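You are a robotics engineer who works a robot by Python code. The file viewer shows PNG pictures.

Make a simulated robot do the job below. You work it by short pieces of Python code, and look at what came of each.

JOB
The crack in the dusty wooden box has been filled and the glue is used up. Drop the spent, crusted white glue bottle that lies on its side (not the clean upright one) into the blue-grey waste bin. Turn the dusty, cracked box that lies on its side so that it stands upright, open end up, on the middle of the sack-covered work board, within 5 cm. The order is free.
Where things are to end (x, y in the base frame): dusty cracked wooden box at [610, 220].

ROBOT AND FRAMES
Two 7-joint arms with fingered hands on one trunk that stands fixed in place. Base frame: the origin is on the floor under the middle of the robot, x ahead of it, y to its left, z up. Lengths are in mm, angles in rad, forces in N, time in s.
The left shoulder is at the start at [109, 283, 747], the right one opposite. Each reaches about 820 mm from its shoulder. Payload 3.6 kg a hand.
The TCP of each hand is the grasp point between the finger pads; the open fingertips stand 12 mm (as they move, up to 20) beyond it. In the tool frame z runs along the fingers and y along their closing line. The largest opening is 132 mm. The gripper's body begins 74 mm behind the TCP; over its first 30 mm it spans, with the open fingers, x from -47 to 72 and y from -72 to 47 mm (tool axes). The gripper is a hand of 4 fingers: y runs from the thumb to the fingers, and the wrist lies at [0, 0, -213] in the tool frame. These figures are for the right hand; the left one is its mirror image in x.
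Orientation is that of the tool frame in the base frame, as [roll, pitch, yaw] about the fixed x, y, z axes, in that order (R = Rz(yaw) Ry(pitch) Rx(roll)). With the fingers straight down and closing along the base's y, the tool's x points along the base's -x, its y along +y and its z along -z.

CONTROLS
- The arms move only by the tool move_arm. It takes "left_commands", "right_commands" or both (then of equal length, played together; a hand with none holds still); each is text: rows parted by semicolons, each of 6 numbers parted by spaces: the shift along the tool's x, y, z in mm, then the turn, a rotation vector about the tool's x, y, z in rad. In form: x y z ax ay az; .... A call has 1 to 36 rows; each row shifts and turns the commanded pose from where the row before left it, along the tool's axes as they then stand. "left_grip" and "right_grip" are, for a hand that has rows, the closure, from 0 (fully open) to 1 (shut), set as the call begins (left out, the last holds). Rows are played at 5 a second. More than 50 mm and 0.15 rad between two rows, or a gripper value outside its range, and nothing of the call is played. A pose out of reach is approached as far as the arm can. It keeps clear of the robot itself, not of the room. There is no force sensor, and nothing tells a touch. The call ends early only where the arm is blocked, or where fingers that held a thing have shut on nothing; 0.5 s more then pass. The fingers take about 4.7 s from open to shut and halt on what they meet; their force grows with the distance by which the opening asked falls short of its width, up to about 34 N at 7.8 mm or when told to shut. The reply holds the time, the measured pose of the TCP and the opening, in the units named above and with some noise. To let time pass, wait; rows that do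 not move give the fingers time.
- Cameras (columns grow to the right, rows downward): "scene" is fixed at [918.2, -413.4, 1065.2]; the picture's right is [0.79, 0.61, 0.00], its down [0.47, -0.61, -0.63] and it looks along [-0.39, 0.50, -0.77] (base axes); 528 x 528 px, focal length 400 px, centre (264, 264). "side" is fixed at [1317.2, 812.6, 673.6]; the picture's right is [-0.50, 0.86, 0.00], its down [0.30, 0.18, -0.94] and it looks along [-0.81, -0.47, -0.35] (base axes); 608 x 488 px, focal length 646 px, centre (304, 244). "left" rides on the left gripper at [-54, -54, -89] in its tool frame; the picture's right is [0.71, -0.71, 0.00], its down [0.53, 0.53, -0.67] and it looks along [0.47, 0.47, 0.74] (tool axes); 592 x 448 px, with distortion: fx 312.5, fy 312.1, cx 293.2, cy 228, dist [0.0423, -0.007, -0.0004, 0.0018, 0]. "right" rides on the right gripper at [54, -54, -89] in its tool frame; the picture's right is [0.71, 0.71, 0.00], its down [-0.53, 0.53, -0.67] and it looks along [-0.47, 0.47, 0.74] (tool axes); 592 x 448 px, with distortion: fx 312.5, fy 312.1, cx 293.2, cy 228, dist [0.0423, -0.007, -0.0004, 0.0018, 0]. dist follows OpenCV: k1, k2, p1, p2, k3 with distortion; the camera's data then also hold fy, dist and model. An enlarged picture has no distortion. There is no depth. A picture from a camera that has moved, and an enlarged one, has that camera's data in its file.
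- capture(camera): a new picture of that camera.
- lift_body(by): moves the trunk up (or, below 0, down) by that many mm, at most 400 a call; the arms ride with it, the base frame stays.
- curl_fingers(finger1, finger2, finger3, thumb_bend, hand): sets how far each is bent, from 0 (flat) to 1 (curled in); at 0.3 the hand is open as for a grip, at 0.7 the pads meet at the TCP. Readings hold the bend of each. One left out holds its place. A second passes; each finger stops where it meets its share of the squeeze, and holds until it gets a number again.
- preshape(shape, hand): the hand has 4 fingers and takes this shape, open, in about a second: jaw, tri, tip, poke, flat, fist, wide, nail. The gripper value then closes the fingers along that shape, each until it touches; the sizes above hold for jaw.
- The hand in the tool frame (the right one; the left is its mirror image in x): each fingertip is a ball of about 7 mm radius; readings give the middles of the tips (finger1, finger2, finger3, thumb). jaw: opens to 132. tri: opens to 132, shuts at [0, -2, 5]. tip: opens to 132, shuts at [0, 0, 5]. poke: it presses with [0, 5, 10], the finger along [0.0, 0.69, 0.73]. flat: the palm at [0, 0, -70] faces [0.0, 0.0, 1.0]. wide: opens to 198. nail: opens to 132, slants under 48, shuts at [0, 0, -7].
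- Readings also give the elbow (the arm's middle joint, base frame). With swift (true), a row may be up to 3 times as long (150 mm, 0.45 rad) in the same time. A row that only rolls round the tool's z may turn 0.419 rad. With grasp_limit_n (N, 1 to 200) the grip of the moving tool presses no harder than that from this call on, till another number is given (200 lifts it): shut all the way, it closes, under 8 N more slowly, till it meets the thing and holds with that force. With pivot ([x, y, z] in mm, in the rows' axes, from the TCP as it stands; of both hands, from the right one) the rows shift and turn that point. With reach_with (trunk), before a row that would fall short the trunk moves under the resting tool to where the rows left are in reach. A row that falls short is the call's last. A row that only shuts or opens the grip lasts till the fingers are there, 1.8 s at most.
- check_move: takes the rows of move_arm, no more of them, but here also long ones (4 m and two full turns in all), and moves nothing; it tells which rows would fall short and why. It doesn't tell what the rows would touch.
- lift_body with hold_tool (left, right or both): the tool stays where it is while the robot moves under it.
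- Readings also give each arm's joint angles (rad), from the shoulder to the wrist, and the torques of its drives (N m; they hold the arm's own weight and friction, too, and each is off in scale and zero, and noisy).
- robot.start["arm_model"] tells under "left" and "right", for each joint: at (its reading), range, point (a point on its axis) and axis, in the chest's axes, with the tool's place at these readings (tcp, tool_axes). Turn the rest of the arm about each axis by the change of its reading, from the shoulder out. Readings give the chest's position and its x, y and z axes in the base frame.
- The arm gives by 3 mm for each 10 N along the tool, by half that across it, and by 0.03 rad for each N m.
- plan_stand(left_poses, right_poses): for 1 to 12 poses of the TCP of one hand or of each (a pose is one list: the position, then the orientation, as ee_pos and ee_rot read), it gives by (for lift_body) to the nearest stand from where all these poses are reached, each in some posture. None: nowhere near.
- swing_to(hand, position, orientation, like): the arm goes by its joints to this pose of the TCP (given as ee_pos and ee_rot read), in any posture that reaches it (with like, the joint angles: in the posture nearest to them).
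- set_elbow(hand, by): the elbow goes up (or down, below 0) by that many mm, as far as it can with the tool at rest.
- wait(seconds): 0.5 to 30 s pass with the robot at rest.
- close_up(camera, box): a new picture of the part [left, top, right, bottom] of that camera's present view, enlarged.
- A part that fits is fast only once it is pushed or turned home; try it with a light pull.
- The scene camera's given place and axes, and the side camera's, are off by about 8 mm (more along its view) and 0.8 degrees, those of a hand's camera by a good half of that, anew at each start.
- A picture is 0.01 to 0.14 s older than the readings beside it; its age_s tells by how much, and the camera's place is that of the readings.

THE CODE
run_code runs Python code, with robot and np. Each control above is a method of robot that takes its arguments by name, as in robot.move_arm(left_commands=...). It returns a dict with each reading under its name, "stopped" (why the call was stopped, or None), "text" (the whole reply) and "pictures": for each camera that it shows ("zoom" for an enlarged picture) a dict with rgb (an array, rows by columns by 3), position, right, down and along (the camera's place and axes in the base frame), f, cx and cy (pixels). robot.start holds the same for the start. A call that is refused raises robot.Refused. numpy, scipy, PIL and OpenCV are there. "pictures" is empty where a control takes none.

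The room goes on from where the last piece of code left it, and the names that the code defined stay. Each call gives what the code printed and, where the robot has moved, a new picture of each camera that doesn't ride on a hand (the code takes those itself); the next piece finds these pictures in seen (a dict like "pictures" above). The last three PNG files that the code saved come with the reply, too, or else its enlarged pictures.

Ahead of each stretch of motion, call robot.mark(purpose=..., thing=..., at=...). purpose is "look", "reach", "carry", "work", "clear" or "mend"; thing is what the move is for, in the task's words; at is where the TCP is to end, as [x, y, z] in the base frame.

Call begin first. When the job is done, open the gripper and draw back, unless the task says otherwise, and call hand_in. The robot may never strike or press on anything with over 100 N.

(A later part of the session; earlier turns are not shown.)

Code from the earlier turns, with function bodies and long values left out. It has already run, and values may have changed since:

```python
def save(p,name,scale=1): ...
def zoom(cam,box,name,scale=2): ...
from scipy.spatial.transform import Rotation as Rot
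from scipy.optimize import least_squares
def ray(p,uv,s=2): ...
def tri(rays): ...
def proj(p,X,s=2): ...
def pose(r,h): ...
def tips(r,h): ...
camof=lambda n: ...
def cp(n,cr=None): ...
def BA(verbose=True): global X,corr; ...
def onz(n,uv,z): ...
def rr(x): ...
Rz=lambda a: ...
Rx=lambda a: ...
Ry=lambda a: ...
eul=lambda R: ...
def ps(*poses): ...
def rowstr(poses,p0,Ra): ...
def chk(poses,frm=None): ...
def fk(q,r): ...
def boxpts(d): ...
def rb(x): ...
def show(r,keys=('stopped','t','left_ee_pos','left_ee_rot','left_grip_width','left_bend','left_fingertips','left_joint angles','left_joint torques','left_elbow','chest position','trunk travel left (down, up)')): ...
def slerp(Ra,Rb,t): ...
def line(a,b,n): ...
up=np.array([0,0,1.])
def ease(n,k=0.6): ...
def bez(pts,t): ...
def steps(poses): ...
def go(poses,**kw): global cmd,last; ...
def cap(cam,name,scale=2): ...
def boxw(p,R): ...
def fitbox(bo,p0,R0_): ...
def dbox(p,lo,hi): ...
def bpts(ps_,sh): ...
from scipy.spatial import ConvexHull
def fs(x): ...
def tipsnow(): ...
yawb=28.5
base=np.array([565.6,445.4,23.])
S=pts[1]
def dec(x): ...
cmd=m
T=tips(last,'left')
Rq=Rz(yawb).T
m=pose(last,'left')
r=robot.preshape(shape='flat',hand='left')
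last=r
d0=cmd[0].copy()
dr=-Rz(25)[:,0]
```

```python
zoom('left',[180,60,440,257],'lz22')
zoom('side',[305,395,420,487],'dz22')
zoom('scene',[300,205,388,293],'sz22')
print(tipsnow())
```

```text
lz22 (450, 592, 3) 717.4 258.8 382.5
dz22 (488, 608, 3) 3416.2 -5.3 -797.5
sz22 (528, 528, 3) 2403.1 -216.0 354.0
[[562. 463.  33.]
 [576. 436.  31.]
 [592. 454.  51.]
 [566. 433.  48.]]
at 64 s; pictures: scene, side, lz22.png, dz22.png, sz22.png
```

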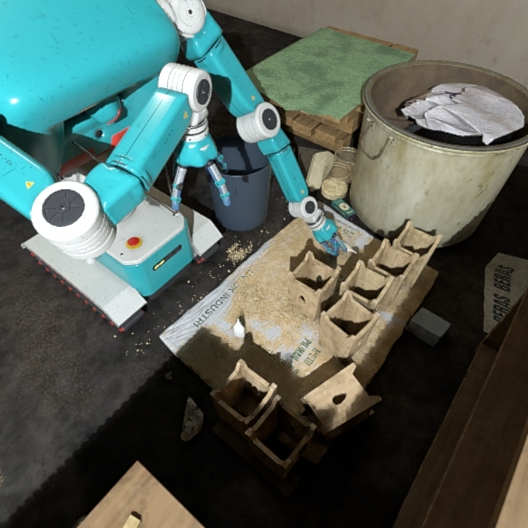

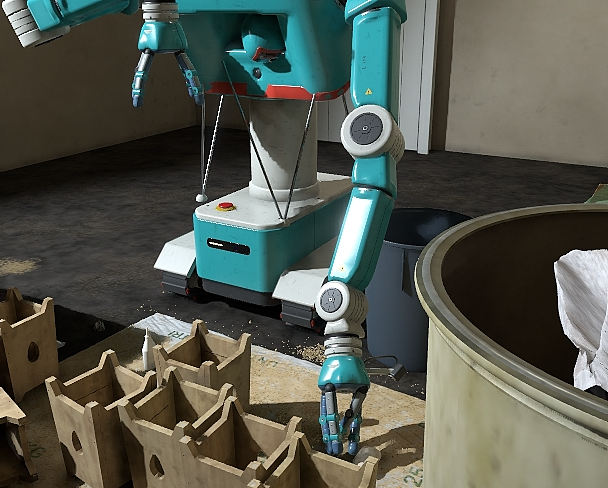

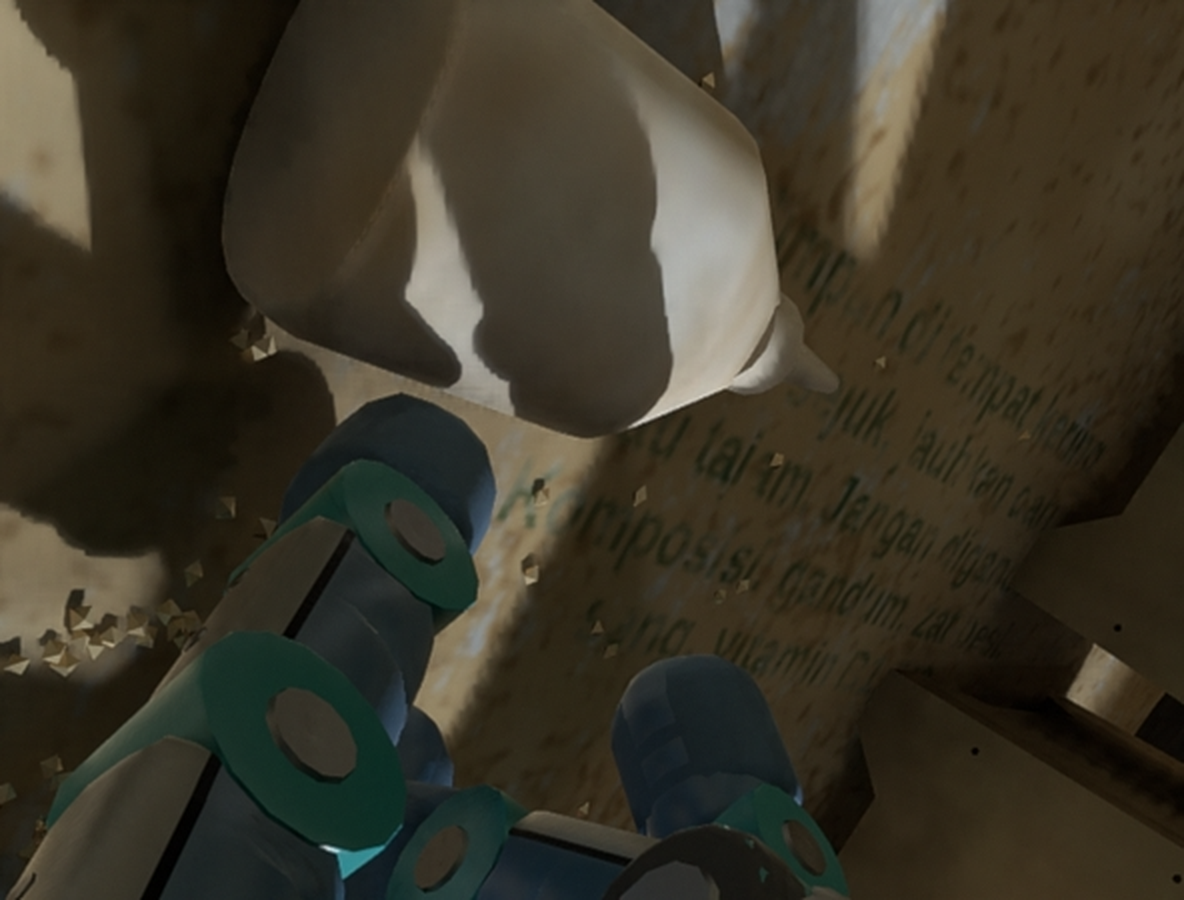

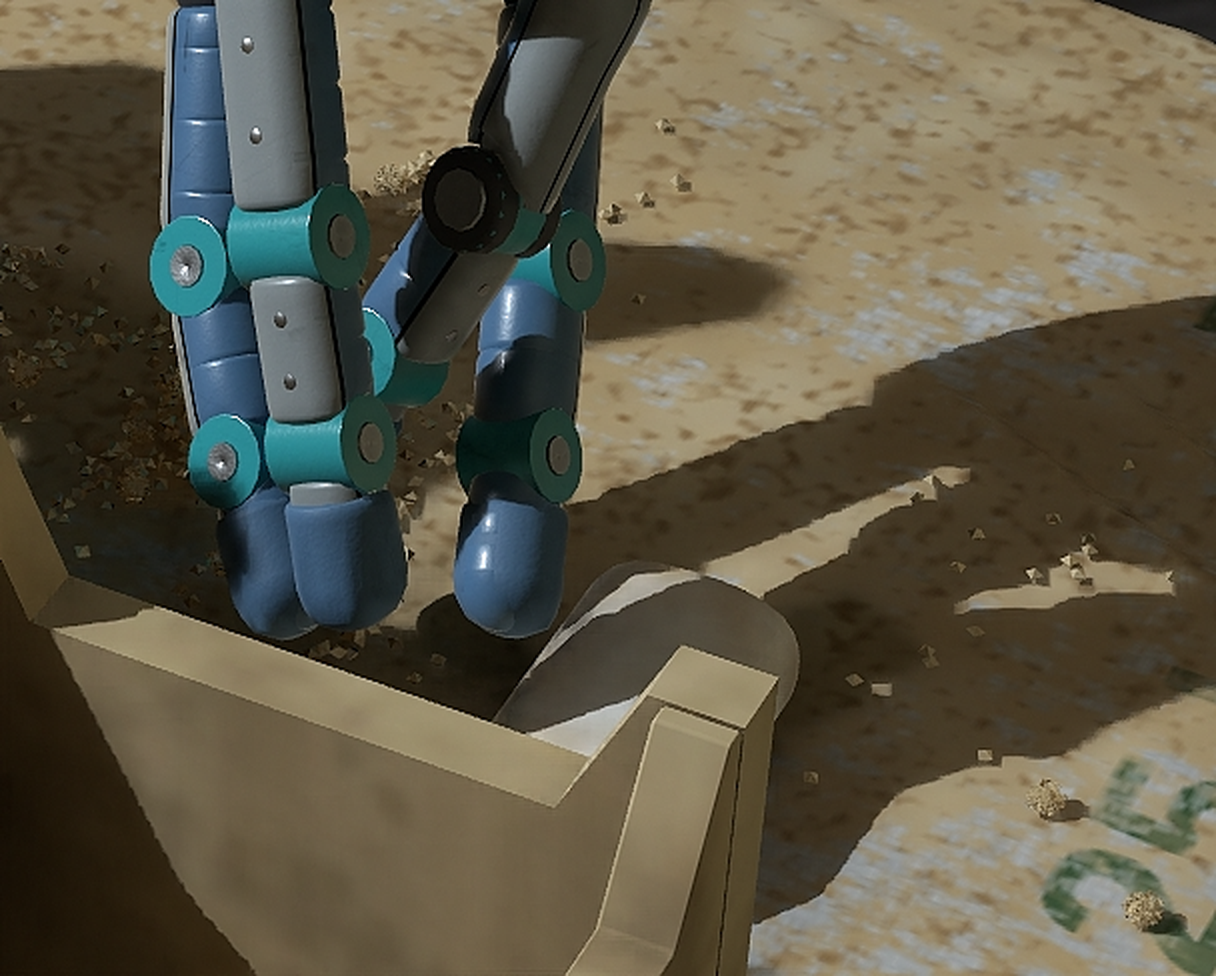

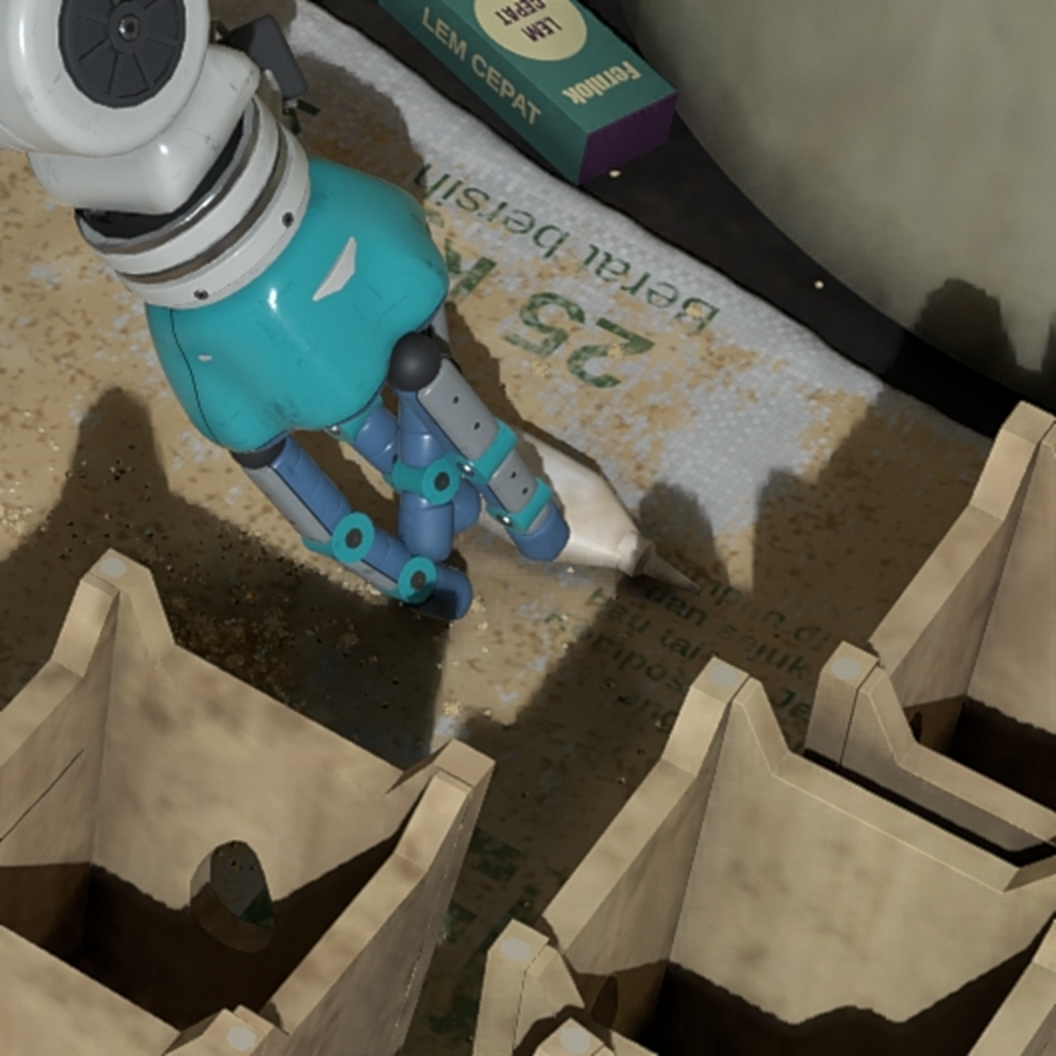

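```python
zoom('left',[200,15,420,182],'lz23')
zoom('right',[330,175,430,251],'rz23')
def bpts2(ps_,sh,roll=0):
    a0,b0,a1,b1,L,n=sh;x,y,z,yw=ps_
    t=np.linspace(0,2*np.pi,96,endpoint=False);c=np.sign(np.cos(t))*abs(np.cos(t))**(2/n);s_=np.sign(np.sin(t))*abs(np.sin(t))**(2/n)
    Q=np.r_[np.c_[0*t,a0*c,b0*s_],np.c_[0*t+L,a1*c,b1*s_],np.c_[0*t+61,6*np.cos(t),6*np.sin(t)]]
    return Q@(Rz(yw)@Rx(roll)).T+[x,y,z]
SH=[16.6,10.2,17.2,10.4,41,2.8]
def fitbot(sl,tipo,x0):
    def f(x):
        W=bpts2([x[0],x[1],23,x[2]],SH,x[3]);r=[]
        for n,uvs in sl.items():
            q=cp(n);U=np.array([proj(q,w) for w in W]);E=ConvexHull(U).equations
            sc=((W.mean(0)-q['position'])@q['along'])/q['f']/2*(0.3 if n[0]=='l' else 1)
            r+=list((np.array(uvs)@E[:,:2].T+E[:,2]).max(1)*sc)
        tw=np.array([x[0],x[1],23])+85*Rz(x[2])[:,0]
        for n,uv in tipo: r+=list((tw-onz(n,uv,22.7))[:2]*(0.3 if n[0]=='l' else 1))
        return np.array(r+[x[3]*.03])
    s=least_squares(f,list(x0)+[0.5],diff_step=1e-4);print(s.x,s.fun.round(1));return s.x
xb=fitbot({'dz22':[(497,720),(570,612),(605,570),(640,562),(700,574),(760,598),(792,630),(800,670),(787,710)],'sz22':[(530,431),(597,471),(560,562),(485,525)],'lz22':[(222,230),(245,300),(400,380),(590,438),(250,110),(300,5),(600,5),(750,135)]},[('sz22',(698,587)),('lz22',(830,385))],[548,487,-2])
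print(np.linalg.norm(xb[:2]-S[:2]),np.degrees(np.arctan2(*(xb[:2]-S[:2])[::-1])))
try: print(robot.check_move(left_commands='0 0 25 0 0 0',reach_with='trunk')['text'])
except Exception as e: print('ERR',e)
```

```text
lz23 (450, 592, 3) 846.8 251.7 570.6
rz23 (450, 592, 3) 1853.7 -214.6 314.1
[547.296 489.264  -0.114  -3.106] [-1.2  0.2  0.1 -1.1 -0.5 -0.1 -0.9 -1.5 -0.9  1.1 -0.4 -0.4 -1.5 -0.1 -0.5 -0.3 -0.7  0.1 -0.1  0.2 -0.1  1.8  0.9  1.1 -0.3 -0.1]
462.3491247751281 26.91607296010718
left hand would fall short: row 1 (row 1: the arm is stretched; short by 22.0 mm and 0.0 rad; no clear posture reaches the last pose from here; with reach_with the robot looks for a place from which the rows are in reach)
left fingertips at the last pose, as now bent (base frame): [[576.0, 471.0, 14.0], [590.0, 444.0, 12.0], [606.0, 462.0, 32.0], [580.0, 441.0, 28.0]]
at 68 s; pictures: scene, side, lz23.png, rz23.png
```

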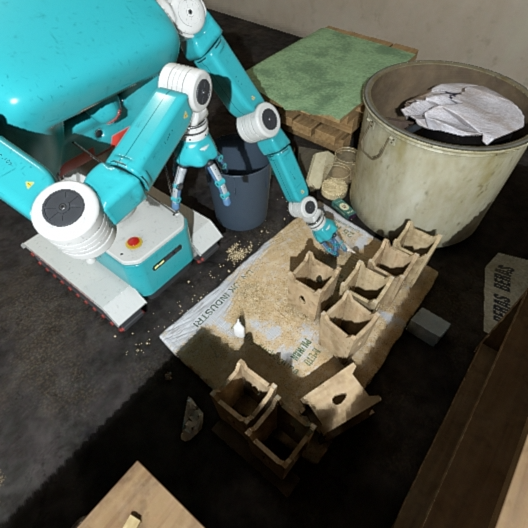

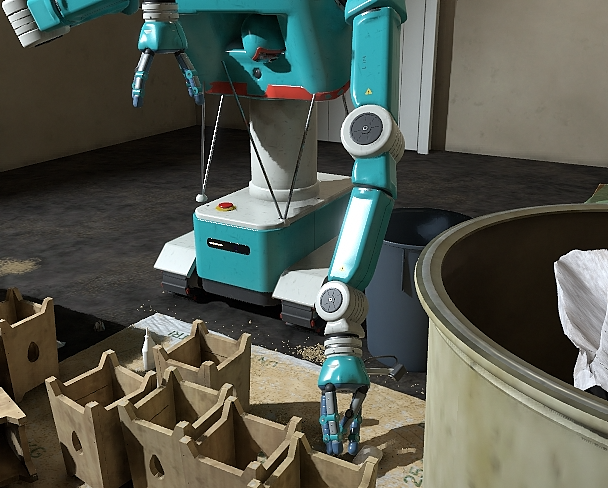

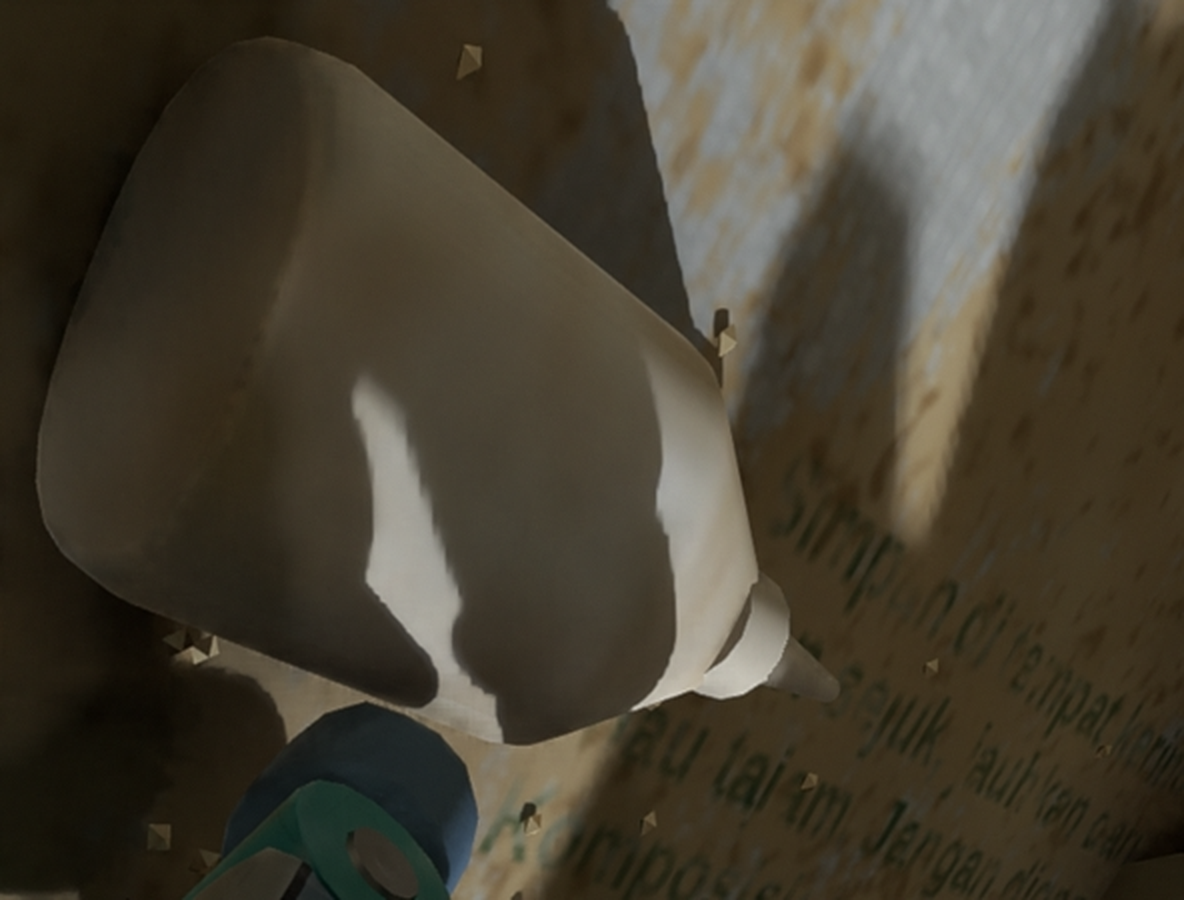

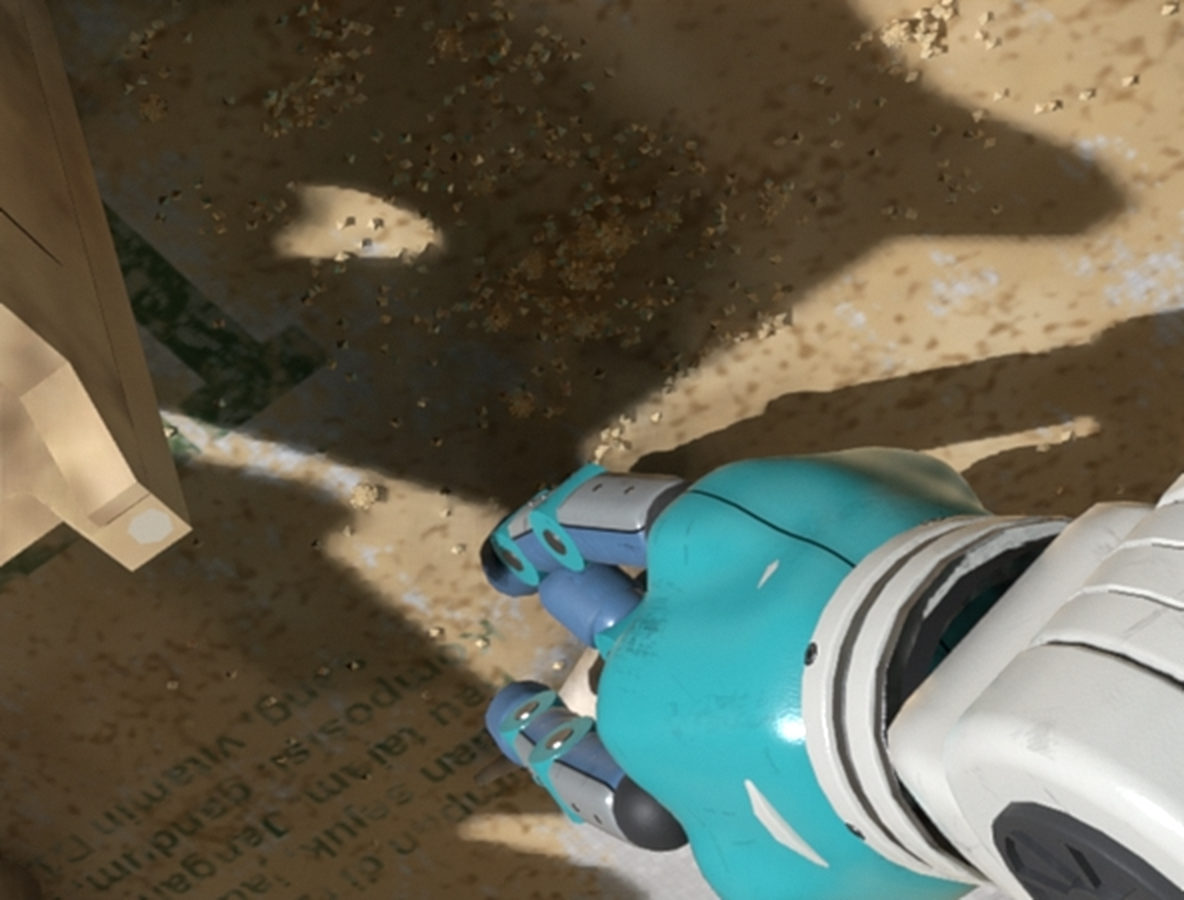

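```python
import time
def sim(cases,T=2.0,dt=4e-4,n=2.7,NV=16):
    # cases: mu_f,mu_b,s0,zf,dir0(deg),turn(deg over path),length   (bottle frame, board z=0; mm, N, s)
    C=np.array(cases,float);K=len(C);a,b=16.3,10.2
    t=(np.arange(NV))/NV*2*np.pi;c=np.sign(np.cos(t))*abs(np.cos(t))**(2/n);s_=np.sign(np.sin(t))*abs(np.sin(t))**(2/n)
    V=np.r_[np.c_[0*t-28,a*c,b*s_],np.c_[0*t+13,a*c,b*s_],[[57,0,-1]]]
    ring=np.c_[a*c,b*s_];E=np.roll(ring,-1,0)-ring
    m_=15e-6;I=m_*np.array([100,330,370.]);k=1.5;cd=0.002
    p=np.tile([28,0,b-0.05],(K,1));R=np.tile(np.eye(3),(K,1,1));v=np.zeros((K,3));w=np.zeros((K,3));st=np.zeros((K,len(V),2));sf=np.zeros((K,3))
    def closest(q):
        u=np.clip(((q[:,None,1:]-ring)*E).sum(2)/(E*E).sum(1),0,1);Q=ring+u[...,None]*E;d=np.linalg.norm(Q-q[:,None,1:],axis=2);Q=Q[np.arange(len(q)),d.argmin(1)]
        ins=(abs(q[:,1]/a)**n+abs(q[:,2]/b)**n)<1;Q[ins]=q[ins,1:]
        return np.c_[np.clip(q[:,0],-28,13),Q]
    f=np.c_[C[:,2],np.full(K,26.),C[:,3]]
    for _ in range(300):
        q=f-p;d=np.linalg.norm(q-closest(q),axis=1);f[d>7.1,1]-=0.08
    N=int(T/dt);Fm=np.zeros(K)
    for i in range(N+400):
        u=min(1,i/N);an=np.radians(C[:,4]+C[:,5]*u);vf=np.c_[np.cos(an),np.sin(an),0*an]*(C[:,6:7]/T)*(i<N);f=f+vf*dt
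        r=np.einsum('kij,vj->kvi',R,V);vv=v[:,None]+np.cross(w[:,None],r);pen=-(p[:,None,2]+r[...,2])
        Nn=np.maximum(0,k*pen-cd*vv[...,2])*(pen>0);st+=vv[...,:2]*dt;lim=C[:,1:2]*Nn
        st*=np.minimum(1,lim/(k*np.linalg.norm(st,axis=2)+1e-12))[...,None];Ft=-k*st-cd*vv[...,:2];Ft*=np.minimum(1,lim/(np.linalg.norm(Ft,axis=2)+1e-12))[...,None]
        Fg=np.concatenate([Ft,Nn[...,None]],2);F=Fg.sum(1);Tq=np.cross(r,Fg).sum(1)
        q=np.einsum('kji,kj->ki',R,f-p);rc=np.einsum('kij,kj->ki',R,closest(q));d=p+rc-f;dn=np.linalg.norm(d,axis=1);nn=d/dn[:,None];vr=v+np.cross(w,rc)-vf;vn=(vr*nn).sum(1)
        Nf=np.maximum(0,k*(7-dn)-cd*vn)*(dn<7);vt=vr-vn[:,None]*nn;sf+=vt*dt;sf-=(sf*nn).sum(1)[:,None]*nn;lim=C[:,0]*Nf
        sf*=np.minimum(1,lim/(k*np.linalg.norm(sf,axis=1)+1e-12))[:,None];Ff=-k*sf-cd*vt;Ff*=np.minimum(1,lim/(np.linalg.norm(Ff,axis=1)+1e-12))[:,None];Ff+=Nf[:,None]*nn
        Fm=np.maximum(Fm,Nf);F+=Ff;Tq+=np.cross(rc,Ff);F[:,2]-=m_*9810
        v+=F/m_*dt;w+=np.einsum('kij,kj->ki',R,np.einsum('kji,kj->ki',R,Tq)/I)*dt;p=p+v*dt;R=Rot.from_rotvec(w*dt).as_matrix()@R
    bs=p-28*R[:,:,0]+[547.3,489.3,0];q=np.einsum('kji,kj->ki',R,f-p)+[28,0,0]
    return np.c_[np.linalg.norm(bs[:,:2]-S[:2],axis=1),np.degrees(np.arctan2(R[:,1,0],R[:,0,0])),np.degrees(np.arctan2(R[:,2,1],R[:,2,2])),q[:,0],Fm]
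t0=time.time()
geo=[(10,20.5),(14,22.5),(18,24.3)];mus=[(1,1),(.7,1),(.6,.6)];dirs=[-105,-120,-135,-150]
cases=[(mf,mb,s0,z,d,25,36) for s0,z in geo for d in dirs for mf,mb in mus]
out=sim(cases,T=1.5)
for c_,o_ in zip(cases,out): print(c_,o_.round(1))
print(time.time()-t0)
```

```text
code40:26: RuntimeWarning: invalid value encountered in divide
  q=np.einsum('kji,kj->ki',R,f-p);rc=np.einsum('kij,kj->ki',R,closest(q));d=p+rc-f;dn=np.linalg.norm(d,axis=1);nn=d/dn[:,None];vr=v+np.cross(w,rc)-vf;vn=(vr*nn).sum(1)
(1, 1, 10, 20.5, -105, 25, 36) [458.7  46.7   3.2  13.1   1.6]
(0.7, 1, 10, 20.5, -105, 25, 36) [458.7  46.7   3.2  13.1   1.6]
(0.6, 0.6, 10, 20.5, -105, 25, 36) [464.4  57.7   0.9  12.2   0.3]
(1, 1, 10, 20.5, -120, 25, 36) [448.4  39.2   2.4  12.6   1.4]
(0.7, 1, 10, 20.5, -120, 25, 36) [448.4  39.1   2.4  12.6   1.4]
(0.6, 0.6, 10, 20.5, -120, 25, 36) [459.   47.2   2.1   4.9   0.2]
(1, 1, 10, 20.5, -135, 25, 36) [443.3  42.7   1.2  13.1   0.8]
(0.7, 1, 10, 20.5, -135, 25, 36) [443.4  42.6   1.2  12.9   0.8]
(0.6, 0.6, 10, 20.5, -135, 25, 36) [456.6  33.    3.8  -4.5   0.1]
(1, 1, 10, 20.5, -150, 25, 36) [445.5  44.6   1.2   7.2   0.4]
(0.7, 1, 10, 20.5, -150, 25, 36) [447.6  47.6   1.8   6.1   0.5]
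(0.6, 0.6, 10, 20.5, -150, 25, 36) [457.8  15.6   3.8 -14.3   0.1]
(1, 1, 14, 22.5, -105, 25, 36) [nan nan nan nan nan]
(0.7, 1, 14, 22.5, -105, 25, 36) [nan nan nan nan nan]
(0.6, 0.6, 14, 22.5, -105, 25, 36) [461.8  59.7   0.8  18.7   0.7]
(1, 1, 14, 22.5, -120, 25, 36) [454.5  -0.3  67.8   3.   10.9]
(0.7, 1, 14, 22.5, -120, 25, 36) [455.6  -0.8  66.1   1.7  10.9]
(0.6, 0.6, 14, 22.5, -120, 25, 36) [450.9  50.    1.3  17.3   0.4]
(1, 1, 14, 22.5, -135, 25, 36) [438.6  29.6   4.2  15.3   1.9]
(0.7, 1, 14, 22.5, -135, 25, 36) [439.1  30.3   4.1  15.1   1.8]
(0.6, 0.6, 14, 22.5, -135, 25, 36) [448.   41.3   3.8  10.1   0.3]
(1, 1, 14, 22.5, -150, 25, 36) [437.4  39.6   1.9  16.1   0.9]
(0.7, 1, 14, 22.5, -150, 25, 36) [439.8  37.7   3.   12.9   0.8]
(0.6, 0.6, 14, 22.5, -150, 25, 36) [452.7  26.6   3.8  -3.8   0.2]
(1, 1, 18, 24.3, -105, 25, 36) [nan nan nan nan nan]
(0.7, 1, 18, 24.3, -105, 25, 36) [nan nan nan nan nan]
(0.6, 0.6, 18, 24.3, -105, 25, 36) [458.8  52.7   1.9  20.5   0.8]
(1, 1, 18, 24.3, -120, 25, 36) [452.7 -10.4  65.5  10.6  10.8]
(0.7, 1, 18, 24.3, -120, 25, 36) [459.6  -3.7  21.8   8.5   9.3]
(0.6, 0.6, 18, 24.3, -120, 25, 36) [447.8  43.7   0.9  20.    0.7]
(1, 1, 18, 24.3, -135, 25, 36) [445.3   2.3  47.    8.2  10.9]
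(0.7, 1, 18, 24.3, -135, 25, 36) [457.   -9.3  32.4   5.6   9.9]
(0.6, 0.6, 18, 24.3, -135, 25, 36) [443.9  39.3  -2.3  15.4   0.3]
(1, 1, 18, 24.3, -150, 25, 36) [433.8  26.6   2.7  17.8   1.1]
(0.7, 1, 18, 24.3, -150, 25, 36) [456.3   2.   12.7   4.    9.2]
(0.6, 0.6, 18, 24.3, -150, 25, 36) [444.   32.1  -3.6   8.9   0.4]
4.016833066940308
at 68 s; pictures: none, as the robot has not moved
```

```python
def Rline(tipw,tipt):
    # orientation with tool +y up/forward and the tool-frame point tipt on the line from the shoulder to tipw
    a=(tipw-S)/np.linalg.norm(tipw-S);l=np.cross(up,a);l/=np.linalg.norm(l);n_=np.cross(a,l)
    return np.array([l,n_,a]).T@Ry(-np.degrees(np.arctan2(tipt[0],tipt[2]+213)))
f3o=np.array([72.5,0,5.3])
ct=np.array([547.3+11,489.3+20.5,34.3]);Rs=Rline(ct,f3o);print(Rs,np.linalg.norm(ct-Rs@f3o-213*Rs[:,2]-S))
hov=ct+up*20+[-4,0,0]-Rs@f3o
m=pose(last,'left');print(cmd[0],m[0])
c1=cmd[0]-45*cmd[1][:,2]
tt=ease(14,0.5);rt=np.clip((tt-0.1)/0.9,0,1)
poses=[(bez([cmd[0],c1,hov+up*18,hov],t),slerp(cmd[1],Rs,u)) for t,u in zip(tt,rt)]
print(steps(poses))
tt=ease(24,0.3);rt=np.clip((tt-0.09)/0.91,0,1)
poses=[(bez([cmd[0],c1,hov+up*18,hov],t),slerp(cmd[1],Rs,u)) for t,u in zip(tt,rt)]
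print(steps(poses))
fl=[np.array(v) for v in [(-18,0,13.7),(0,20,13.5),(18,0,13.7),(0,20,-6),(-75,-75,-95)]]
for p,R in poses: print([round(dbox(p+R@h,[547,473,12],[610,506,33])) for h in fl],round(min((p+R@h)[2] for h in fl)),round(np.linalg.norm(p-213*R[:,2]-S)))
print(chk(poses+[(ct-Rs@f3o,Rs)],cmd))
geo=[(11,20.3),(11,21.8),(11,23.3)];mus=[(1,1),(.7,1),(.7,.7)];dirs=[-135,-145,-155]
cases=[(mf,mb,s0,z,d,28,30) for s0,z in geo for d in dirs for mf,mb in mus]
for c_,o_ in zip(cases,sim(cases,T=1.5)): print(c_,o_.round(1))
```

```text
[[-0.293  0.717  0.633]
 [ 0.921  0.389 -0.015]
 [-0.257  0.579 -0.774]] 602.5304667846332
[569.894 457.141  53.551] [573.5 456.6  53.9]
(np.float64(6.323814613805267), 0.23023466452868355)
(np.float64(3.960421348454235), 0.12151355186580871)
[9, 31, 28, 42, 129] 37 595
[12, 33, 31, 45, 132] 40 591
[15, 36, 35, 48, 135] 43 587
[19, 39, 37, 52, 139] 46 583
[23, 42, 40, 56, 142] 48 579
[27, 46, 43, 60, 144] 51 576
[31, 49, 45, 63, 146] 54 572
[35, 52, 47, 67, 148] 56 570
[39, 55, 49, 70, 149] 58 568
[43, 57, 50, 72, 150] 61 566
[47, 59, 51, 74, 151] 63 565
[50, 61, 51, 76, 152] 65 565
[53, 62, 51, 77, 154] 67 565
[55, 63, 50, 78, 155] 68 566
[57, 63, 49, 78, 156] 69 567
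[59, 63, 48, 78, 158] 71 568
[60, 62, 46, 77, 160] 71 570
[61, 61, 44, 76, 161] 72 572
[62, 60, 42, 74, 163] 72 574
[62, 58, 40, 73, 165] 71 576
[62, 56, 38, 71, 167] 69 578
[61, 54, 36, 68, 168] 67 580
[61, 52, 34, 66, 170] 64 582
[60, 50, 32, 64, 171] 62 584
every row is in reach
left fingertips at the last pose, as now bent (base frame): [[590.0, 424.0, 50.0], [602.0, 450.0, 60.0], [579.0, 457.0, 40.0], [588.0, 449.0, 72.0]]
(1, 1, 11, 20.3, -135, 28, 30) [445.8  33.2   2.   13.3   0.8]
(0.7, 1, 11, 20.3, -135, 28, 30) [445.9  33.1   2.   13.1   0.8]
(0.7, 0.7, 11, 20.3, -135, 28, 30) [451.8  37.9   0.9   9.    0.2]
(1, 1, 11, 20.3, -145, 28, 30) [444.5  37.5   0.7  13.7   0.6]
(0.7, 1, 11, 20.3, -145, 28, 30) [445.2  36.2   1.2  12.5   0.6]
(0.7, 0.7, 11, 20.3, -145, 28, 30) [452.6  30.8   2.    3.1   0.2]
(1, 1, 11, 20.3, -155, 28, 30) [446.4  37.3   0.8  10.    0.3]
(0.7, 1, 11, 20.3, -155, 28, 30) [448.8  35.8   1.6   6.9   0.4]
(0.7, 0.7, 11, 20.3, -155, 28, 30) [454.3  22.4   4.   -3.4   0.1]
(1, 1, 11, 21.8, -135, 28, 30) [444.3  29.1   3.8  12.5   1.5]
(0.7, 1, 11, 21.8, -135, 28, 30) [444.5  29.1   3.8  12.3   1.5]
(0.7, 0.7, 11, 21.8, -135, 28, 30) [446.6  38.6   0.8  13.7   0.3]
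(1, 1, 11, 21.8, -145, 28, 30) [443.3  35.2   2.2  13.1   0.9]
(0.7, 1, 11, 21.8, -145, 28, 30) [443.7  34.9   2.4  12.6   0.9]
(0.7, 0.7, 11, 21.8, -145, 28, 30) [447.7  34.    3.1   8.3   0.2]
(1, 1, 11, 21.8, -155, 28, 30) [445.1  44.4   1.1  13.1   0.7]
(0.7, 1, 11, 21.8, -155, 28, 30) [446.8  41.    2.6   9.9   0.7]
(0.7, 0.7, 11, 21.8, -155, 28, 30) [451.1  26.6   3.6   0.6   0.2]
(1, 1, 11, 23.3, -135, 28, 30) [455.6 102.9 -26.1  23.8  12.5]
(0.7, 1, 11, 23.3, -135, 28, 30) [ 457.4 -104.7 -158.9   23.6   13. ]
(0.7, 0.7, 11, 23.3, -135, 28, 30) [444.2  32.4   2.2  13.    0.6]
(1, 1, 11, 23.3, -145, 28, 30) [ 460.1 -155.  -123.5   23.3   12. ]
(0.7, 1, 11, 23.3, -145, 28, 30) [450.3  78.8 -12.5  23.9  11.5]
(0.7, 0.7, 11, 23.3, -145, 28, 30) [443.   34.7   1.8  12.4   0.4]
(1, 1, 11, 23.3, -155, 28, 30) [450.6  12.3  24.8  10.3   9.1]
(0.7, 1, 11, 23.3, -155, 28, 30) [450.8  10.4  26.6   9.6   9. ]
(0.7, 0.7, 11, 23.3, -155, 28, 30) [448.8  28.3   3.9   2.9   0.3]
at 70 s; pictures: scene, side
```

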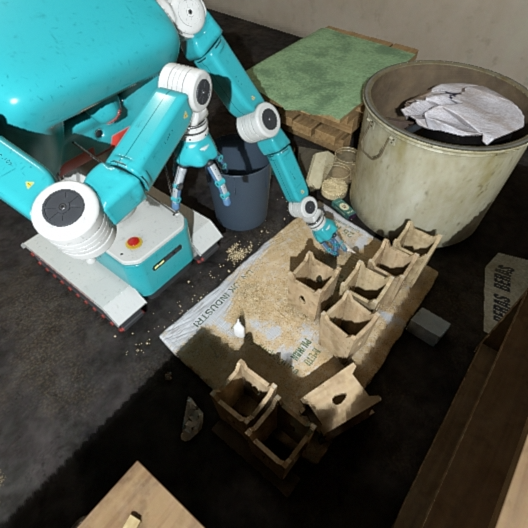

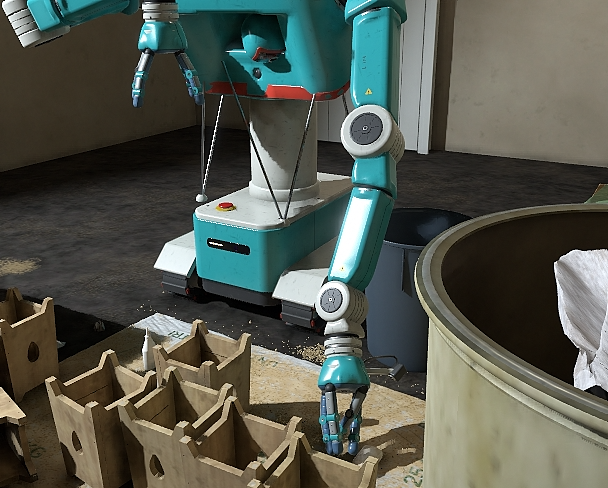

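```python
tt=ease(21,0.3);rt=np.clip((tt-0.09)/0.91,0,1)
poses=[(bez([cmd[0],c1,hov+up*18,hov],t),slerp(cmd[1],Rs,u)) for t,u in zip(tt,rt)]
print(steps(poses))
robot.mark(purpose='mend',thing='spent, crusted white glue bottle',at=[float(v) for v in (ct-Rs@f3o).round()])
r=go(poses)
if not r['stopped']:
    r=robot.curl_fingers(finger1=0.35,finger2=0.35,finger3=0.3,hand='left');last=r;show(r)
cap('left','l24')
zoom('side',[305,395,420,487],'dz24')
zoom('scene',[300,205,388,293],'sz24')
print(tipsnow())
```

```text
(np.float64(4.526673161734565), 0.1389800943100751)
err [-0.3 -2.8 -3. ] [-0.005  0.007 -0.007]
stopped None
t 74.9
left_ee_pos [571.9, 440.3, 74.0]
left_ee_rot [2.508, 0.263, 1.874]
left_grip_width 0.2
left_bend [0.59, 0.56, 0.59, 0.81]
left_fingertips [[-17.6, -0.2, 13.1], [-0.3, 25.2, 12.6], [18.0, -0.1, 13.7], [0.4, 20.7, -6.5]]
left_joint angles [0.777, 0.665, -0.759, 0.681, 0.967, -0.063, 0.536]
left_joint torques [7.8, 7.12, 2.95, 0.97, -0.09, 0.39, 0.26]
left_elbow [248.5, 428.5, 465.1]
chest position [100.2, -0.2, 722.0]
trunk travel left (down, up) [0.0, 676.0]
stopped None
t 76.2
left_ee_pos [572.1, 440.3, 74.1]
left_ee_rot [2.508, 0.263, 1.874]
left_grip_width 37.1
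left_bend [0.47, 0.38, 0.38, 0.83]
left_fingertips [[-42.9, 0.1, 11.4], [-0.5, 60.6, 6.4], [58.0, 0.0, 10.6], [-0.7, 22.7, -8.0]]
left_joint angles [0.778, 0.665, -0.759, 0.681, 0.967, -0.061, 0.536]
left_joint torques [7.7, 7.34, 2.65, 0.96, -0.02, 0.44, 0.29]
left_elbow [248.5, 428.5, 465.1]
chest position [100.2, -0.2, 722.0]
trunk travel left (down, up) [0.0, 676.0]
dz24 (488, 608, 3) 3416.2 -5.3 -797.5
sz24 (528, 528, 3) 2403.1 -216.0 354.0
[[592. 400.  78.]
 [620. 463. 104.]
 [563. 493.  52.]
 [584. 449.  95.]]
at 76 s; pictures: scene, side, l24.png, dz24.png, sz24.png
```

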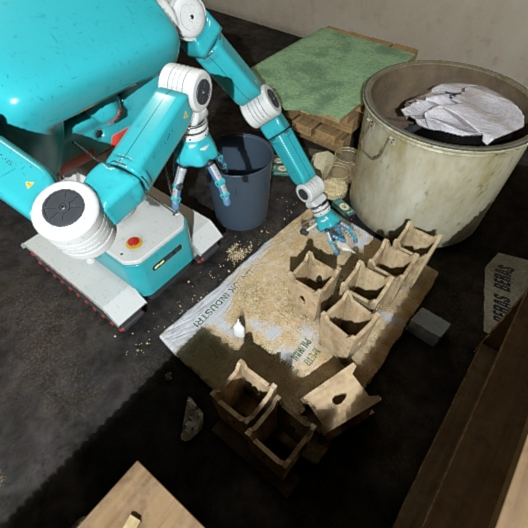

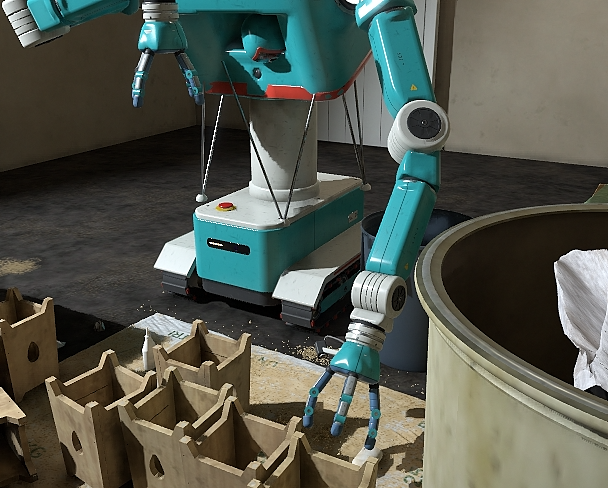

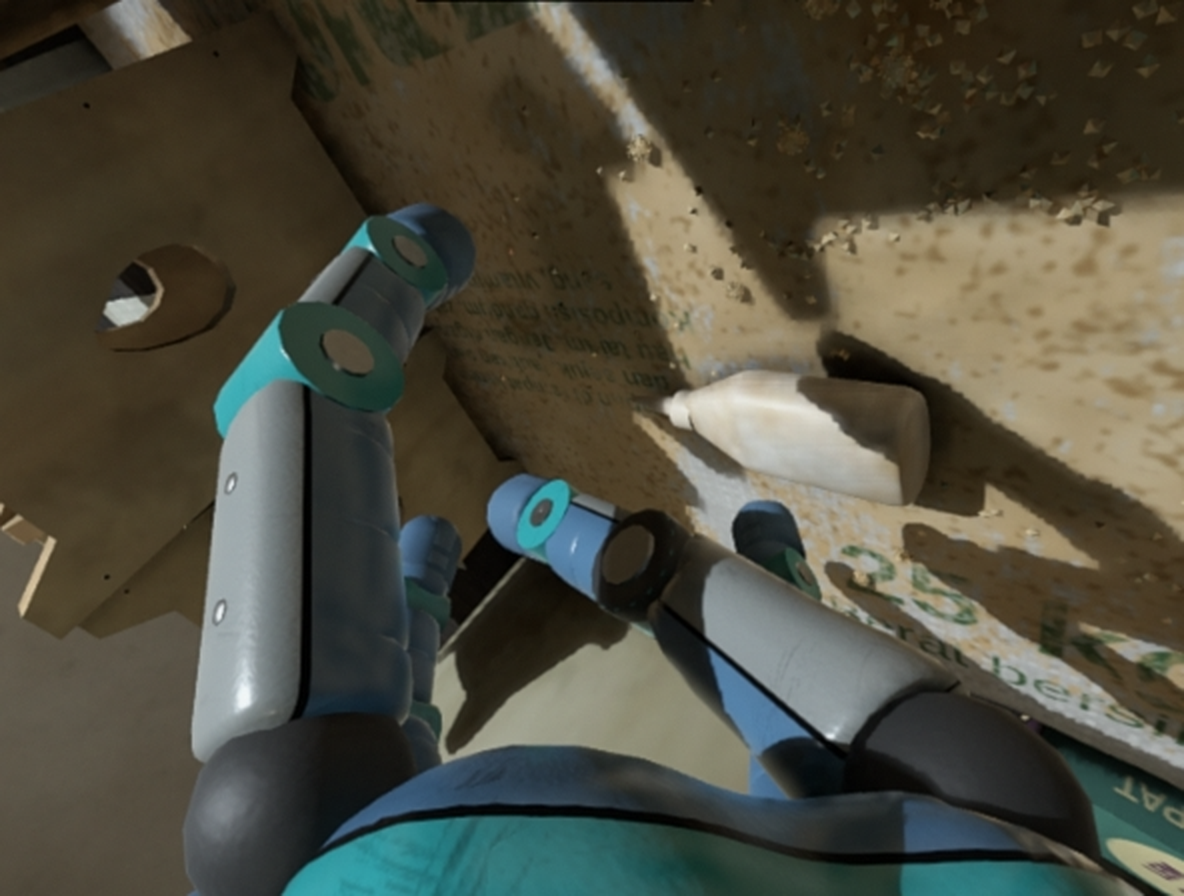

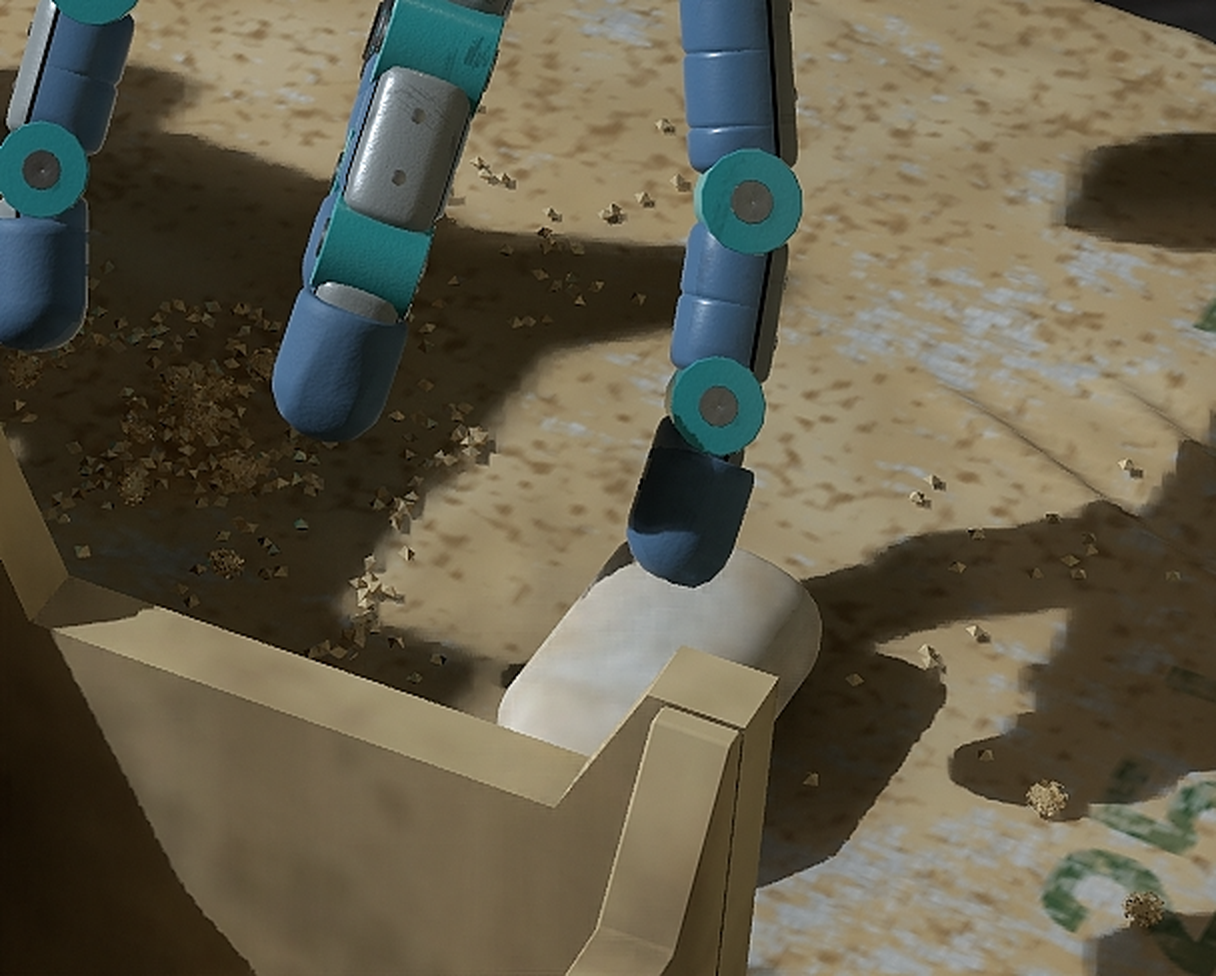

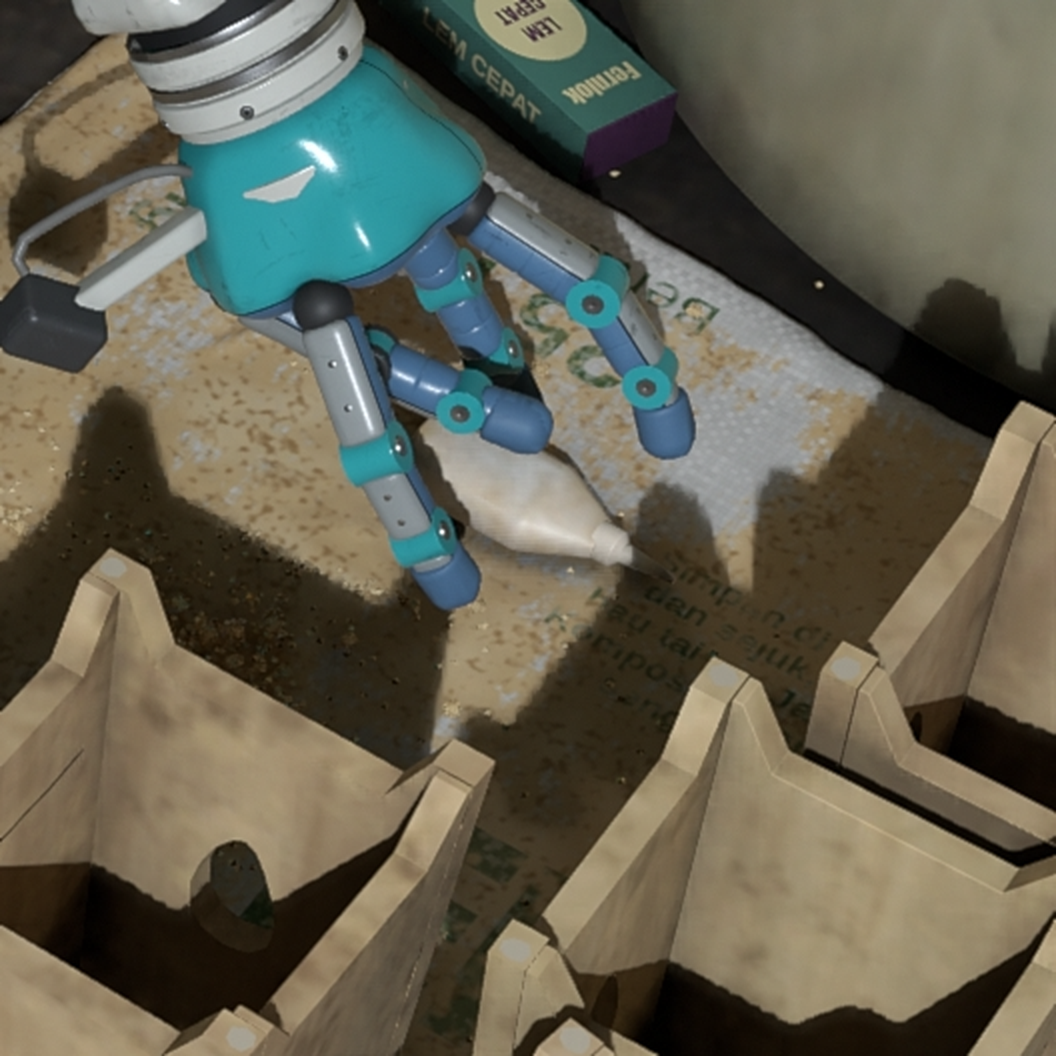

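```python
SH=[16.1,10.0,16.7,10.2,41,2.8]
xb=fitbot({'dz24':[(498,712),(506,688),(560,625),(595,584),(625,545),(745,550),(795,580),(815,603),(821,635),(812,672),(780,718)],'sz24':[(418,432),(440,470),(470,522),(510,547),(575,467)],'l24':[(750,370),(830,378),(910,387),(927,405),(930,450),(918,495),(900,505),(820,487),(750,469)]},[('sz24',(675,577)),('l24',(636,403))],[540,489,-2])
print(np.linalg.norm(xb[:2]-S[:2]),np.degrees(np.arctan2(*(xb[:2]-S[:2])[::-1])))
print(onz('sz24',(629,551),22.7),onz('sz22',(650,562),22.7))
zoom('side',[305,395,420,487],'dz25')
zoom('scene',[300,205,388,293],'sz25')
```

```text
[538.909 489.576  -1.916 -21.191] [ 0.3  0.1 -0.2 -0.2  0.2 -0.3  0.7  0.4 -1.1 -0.9 -0.7 -0.9 -7.   1.7  2.2  0.8  1.1  1.6  1.9  1.1  0.1  0.  -0.5 -0.3 -0.3  0.4 -0.7  0.7  0.3
 -0.6]
455.0305540989051 27.429219054995915
[607.923 488.066  22.7  ] [614.845 488.086  22.7  ]
dz25 (488, 608, 3) 3416.2 -5.3 -797.5
sz25 (528, 528, 3) 2403.1 -216.0 354.0
at 76 s; pictures: dz25.png, sz25.png
```

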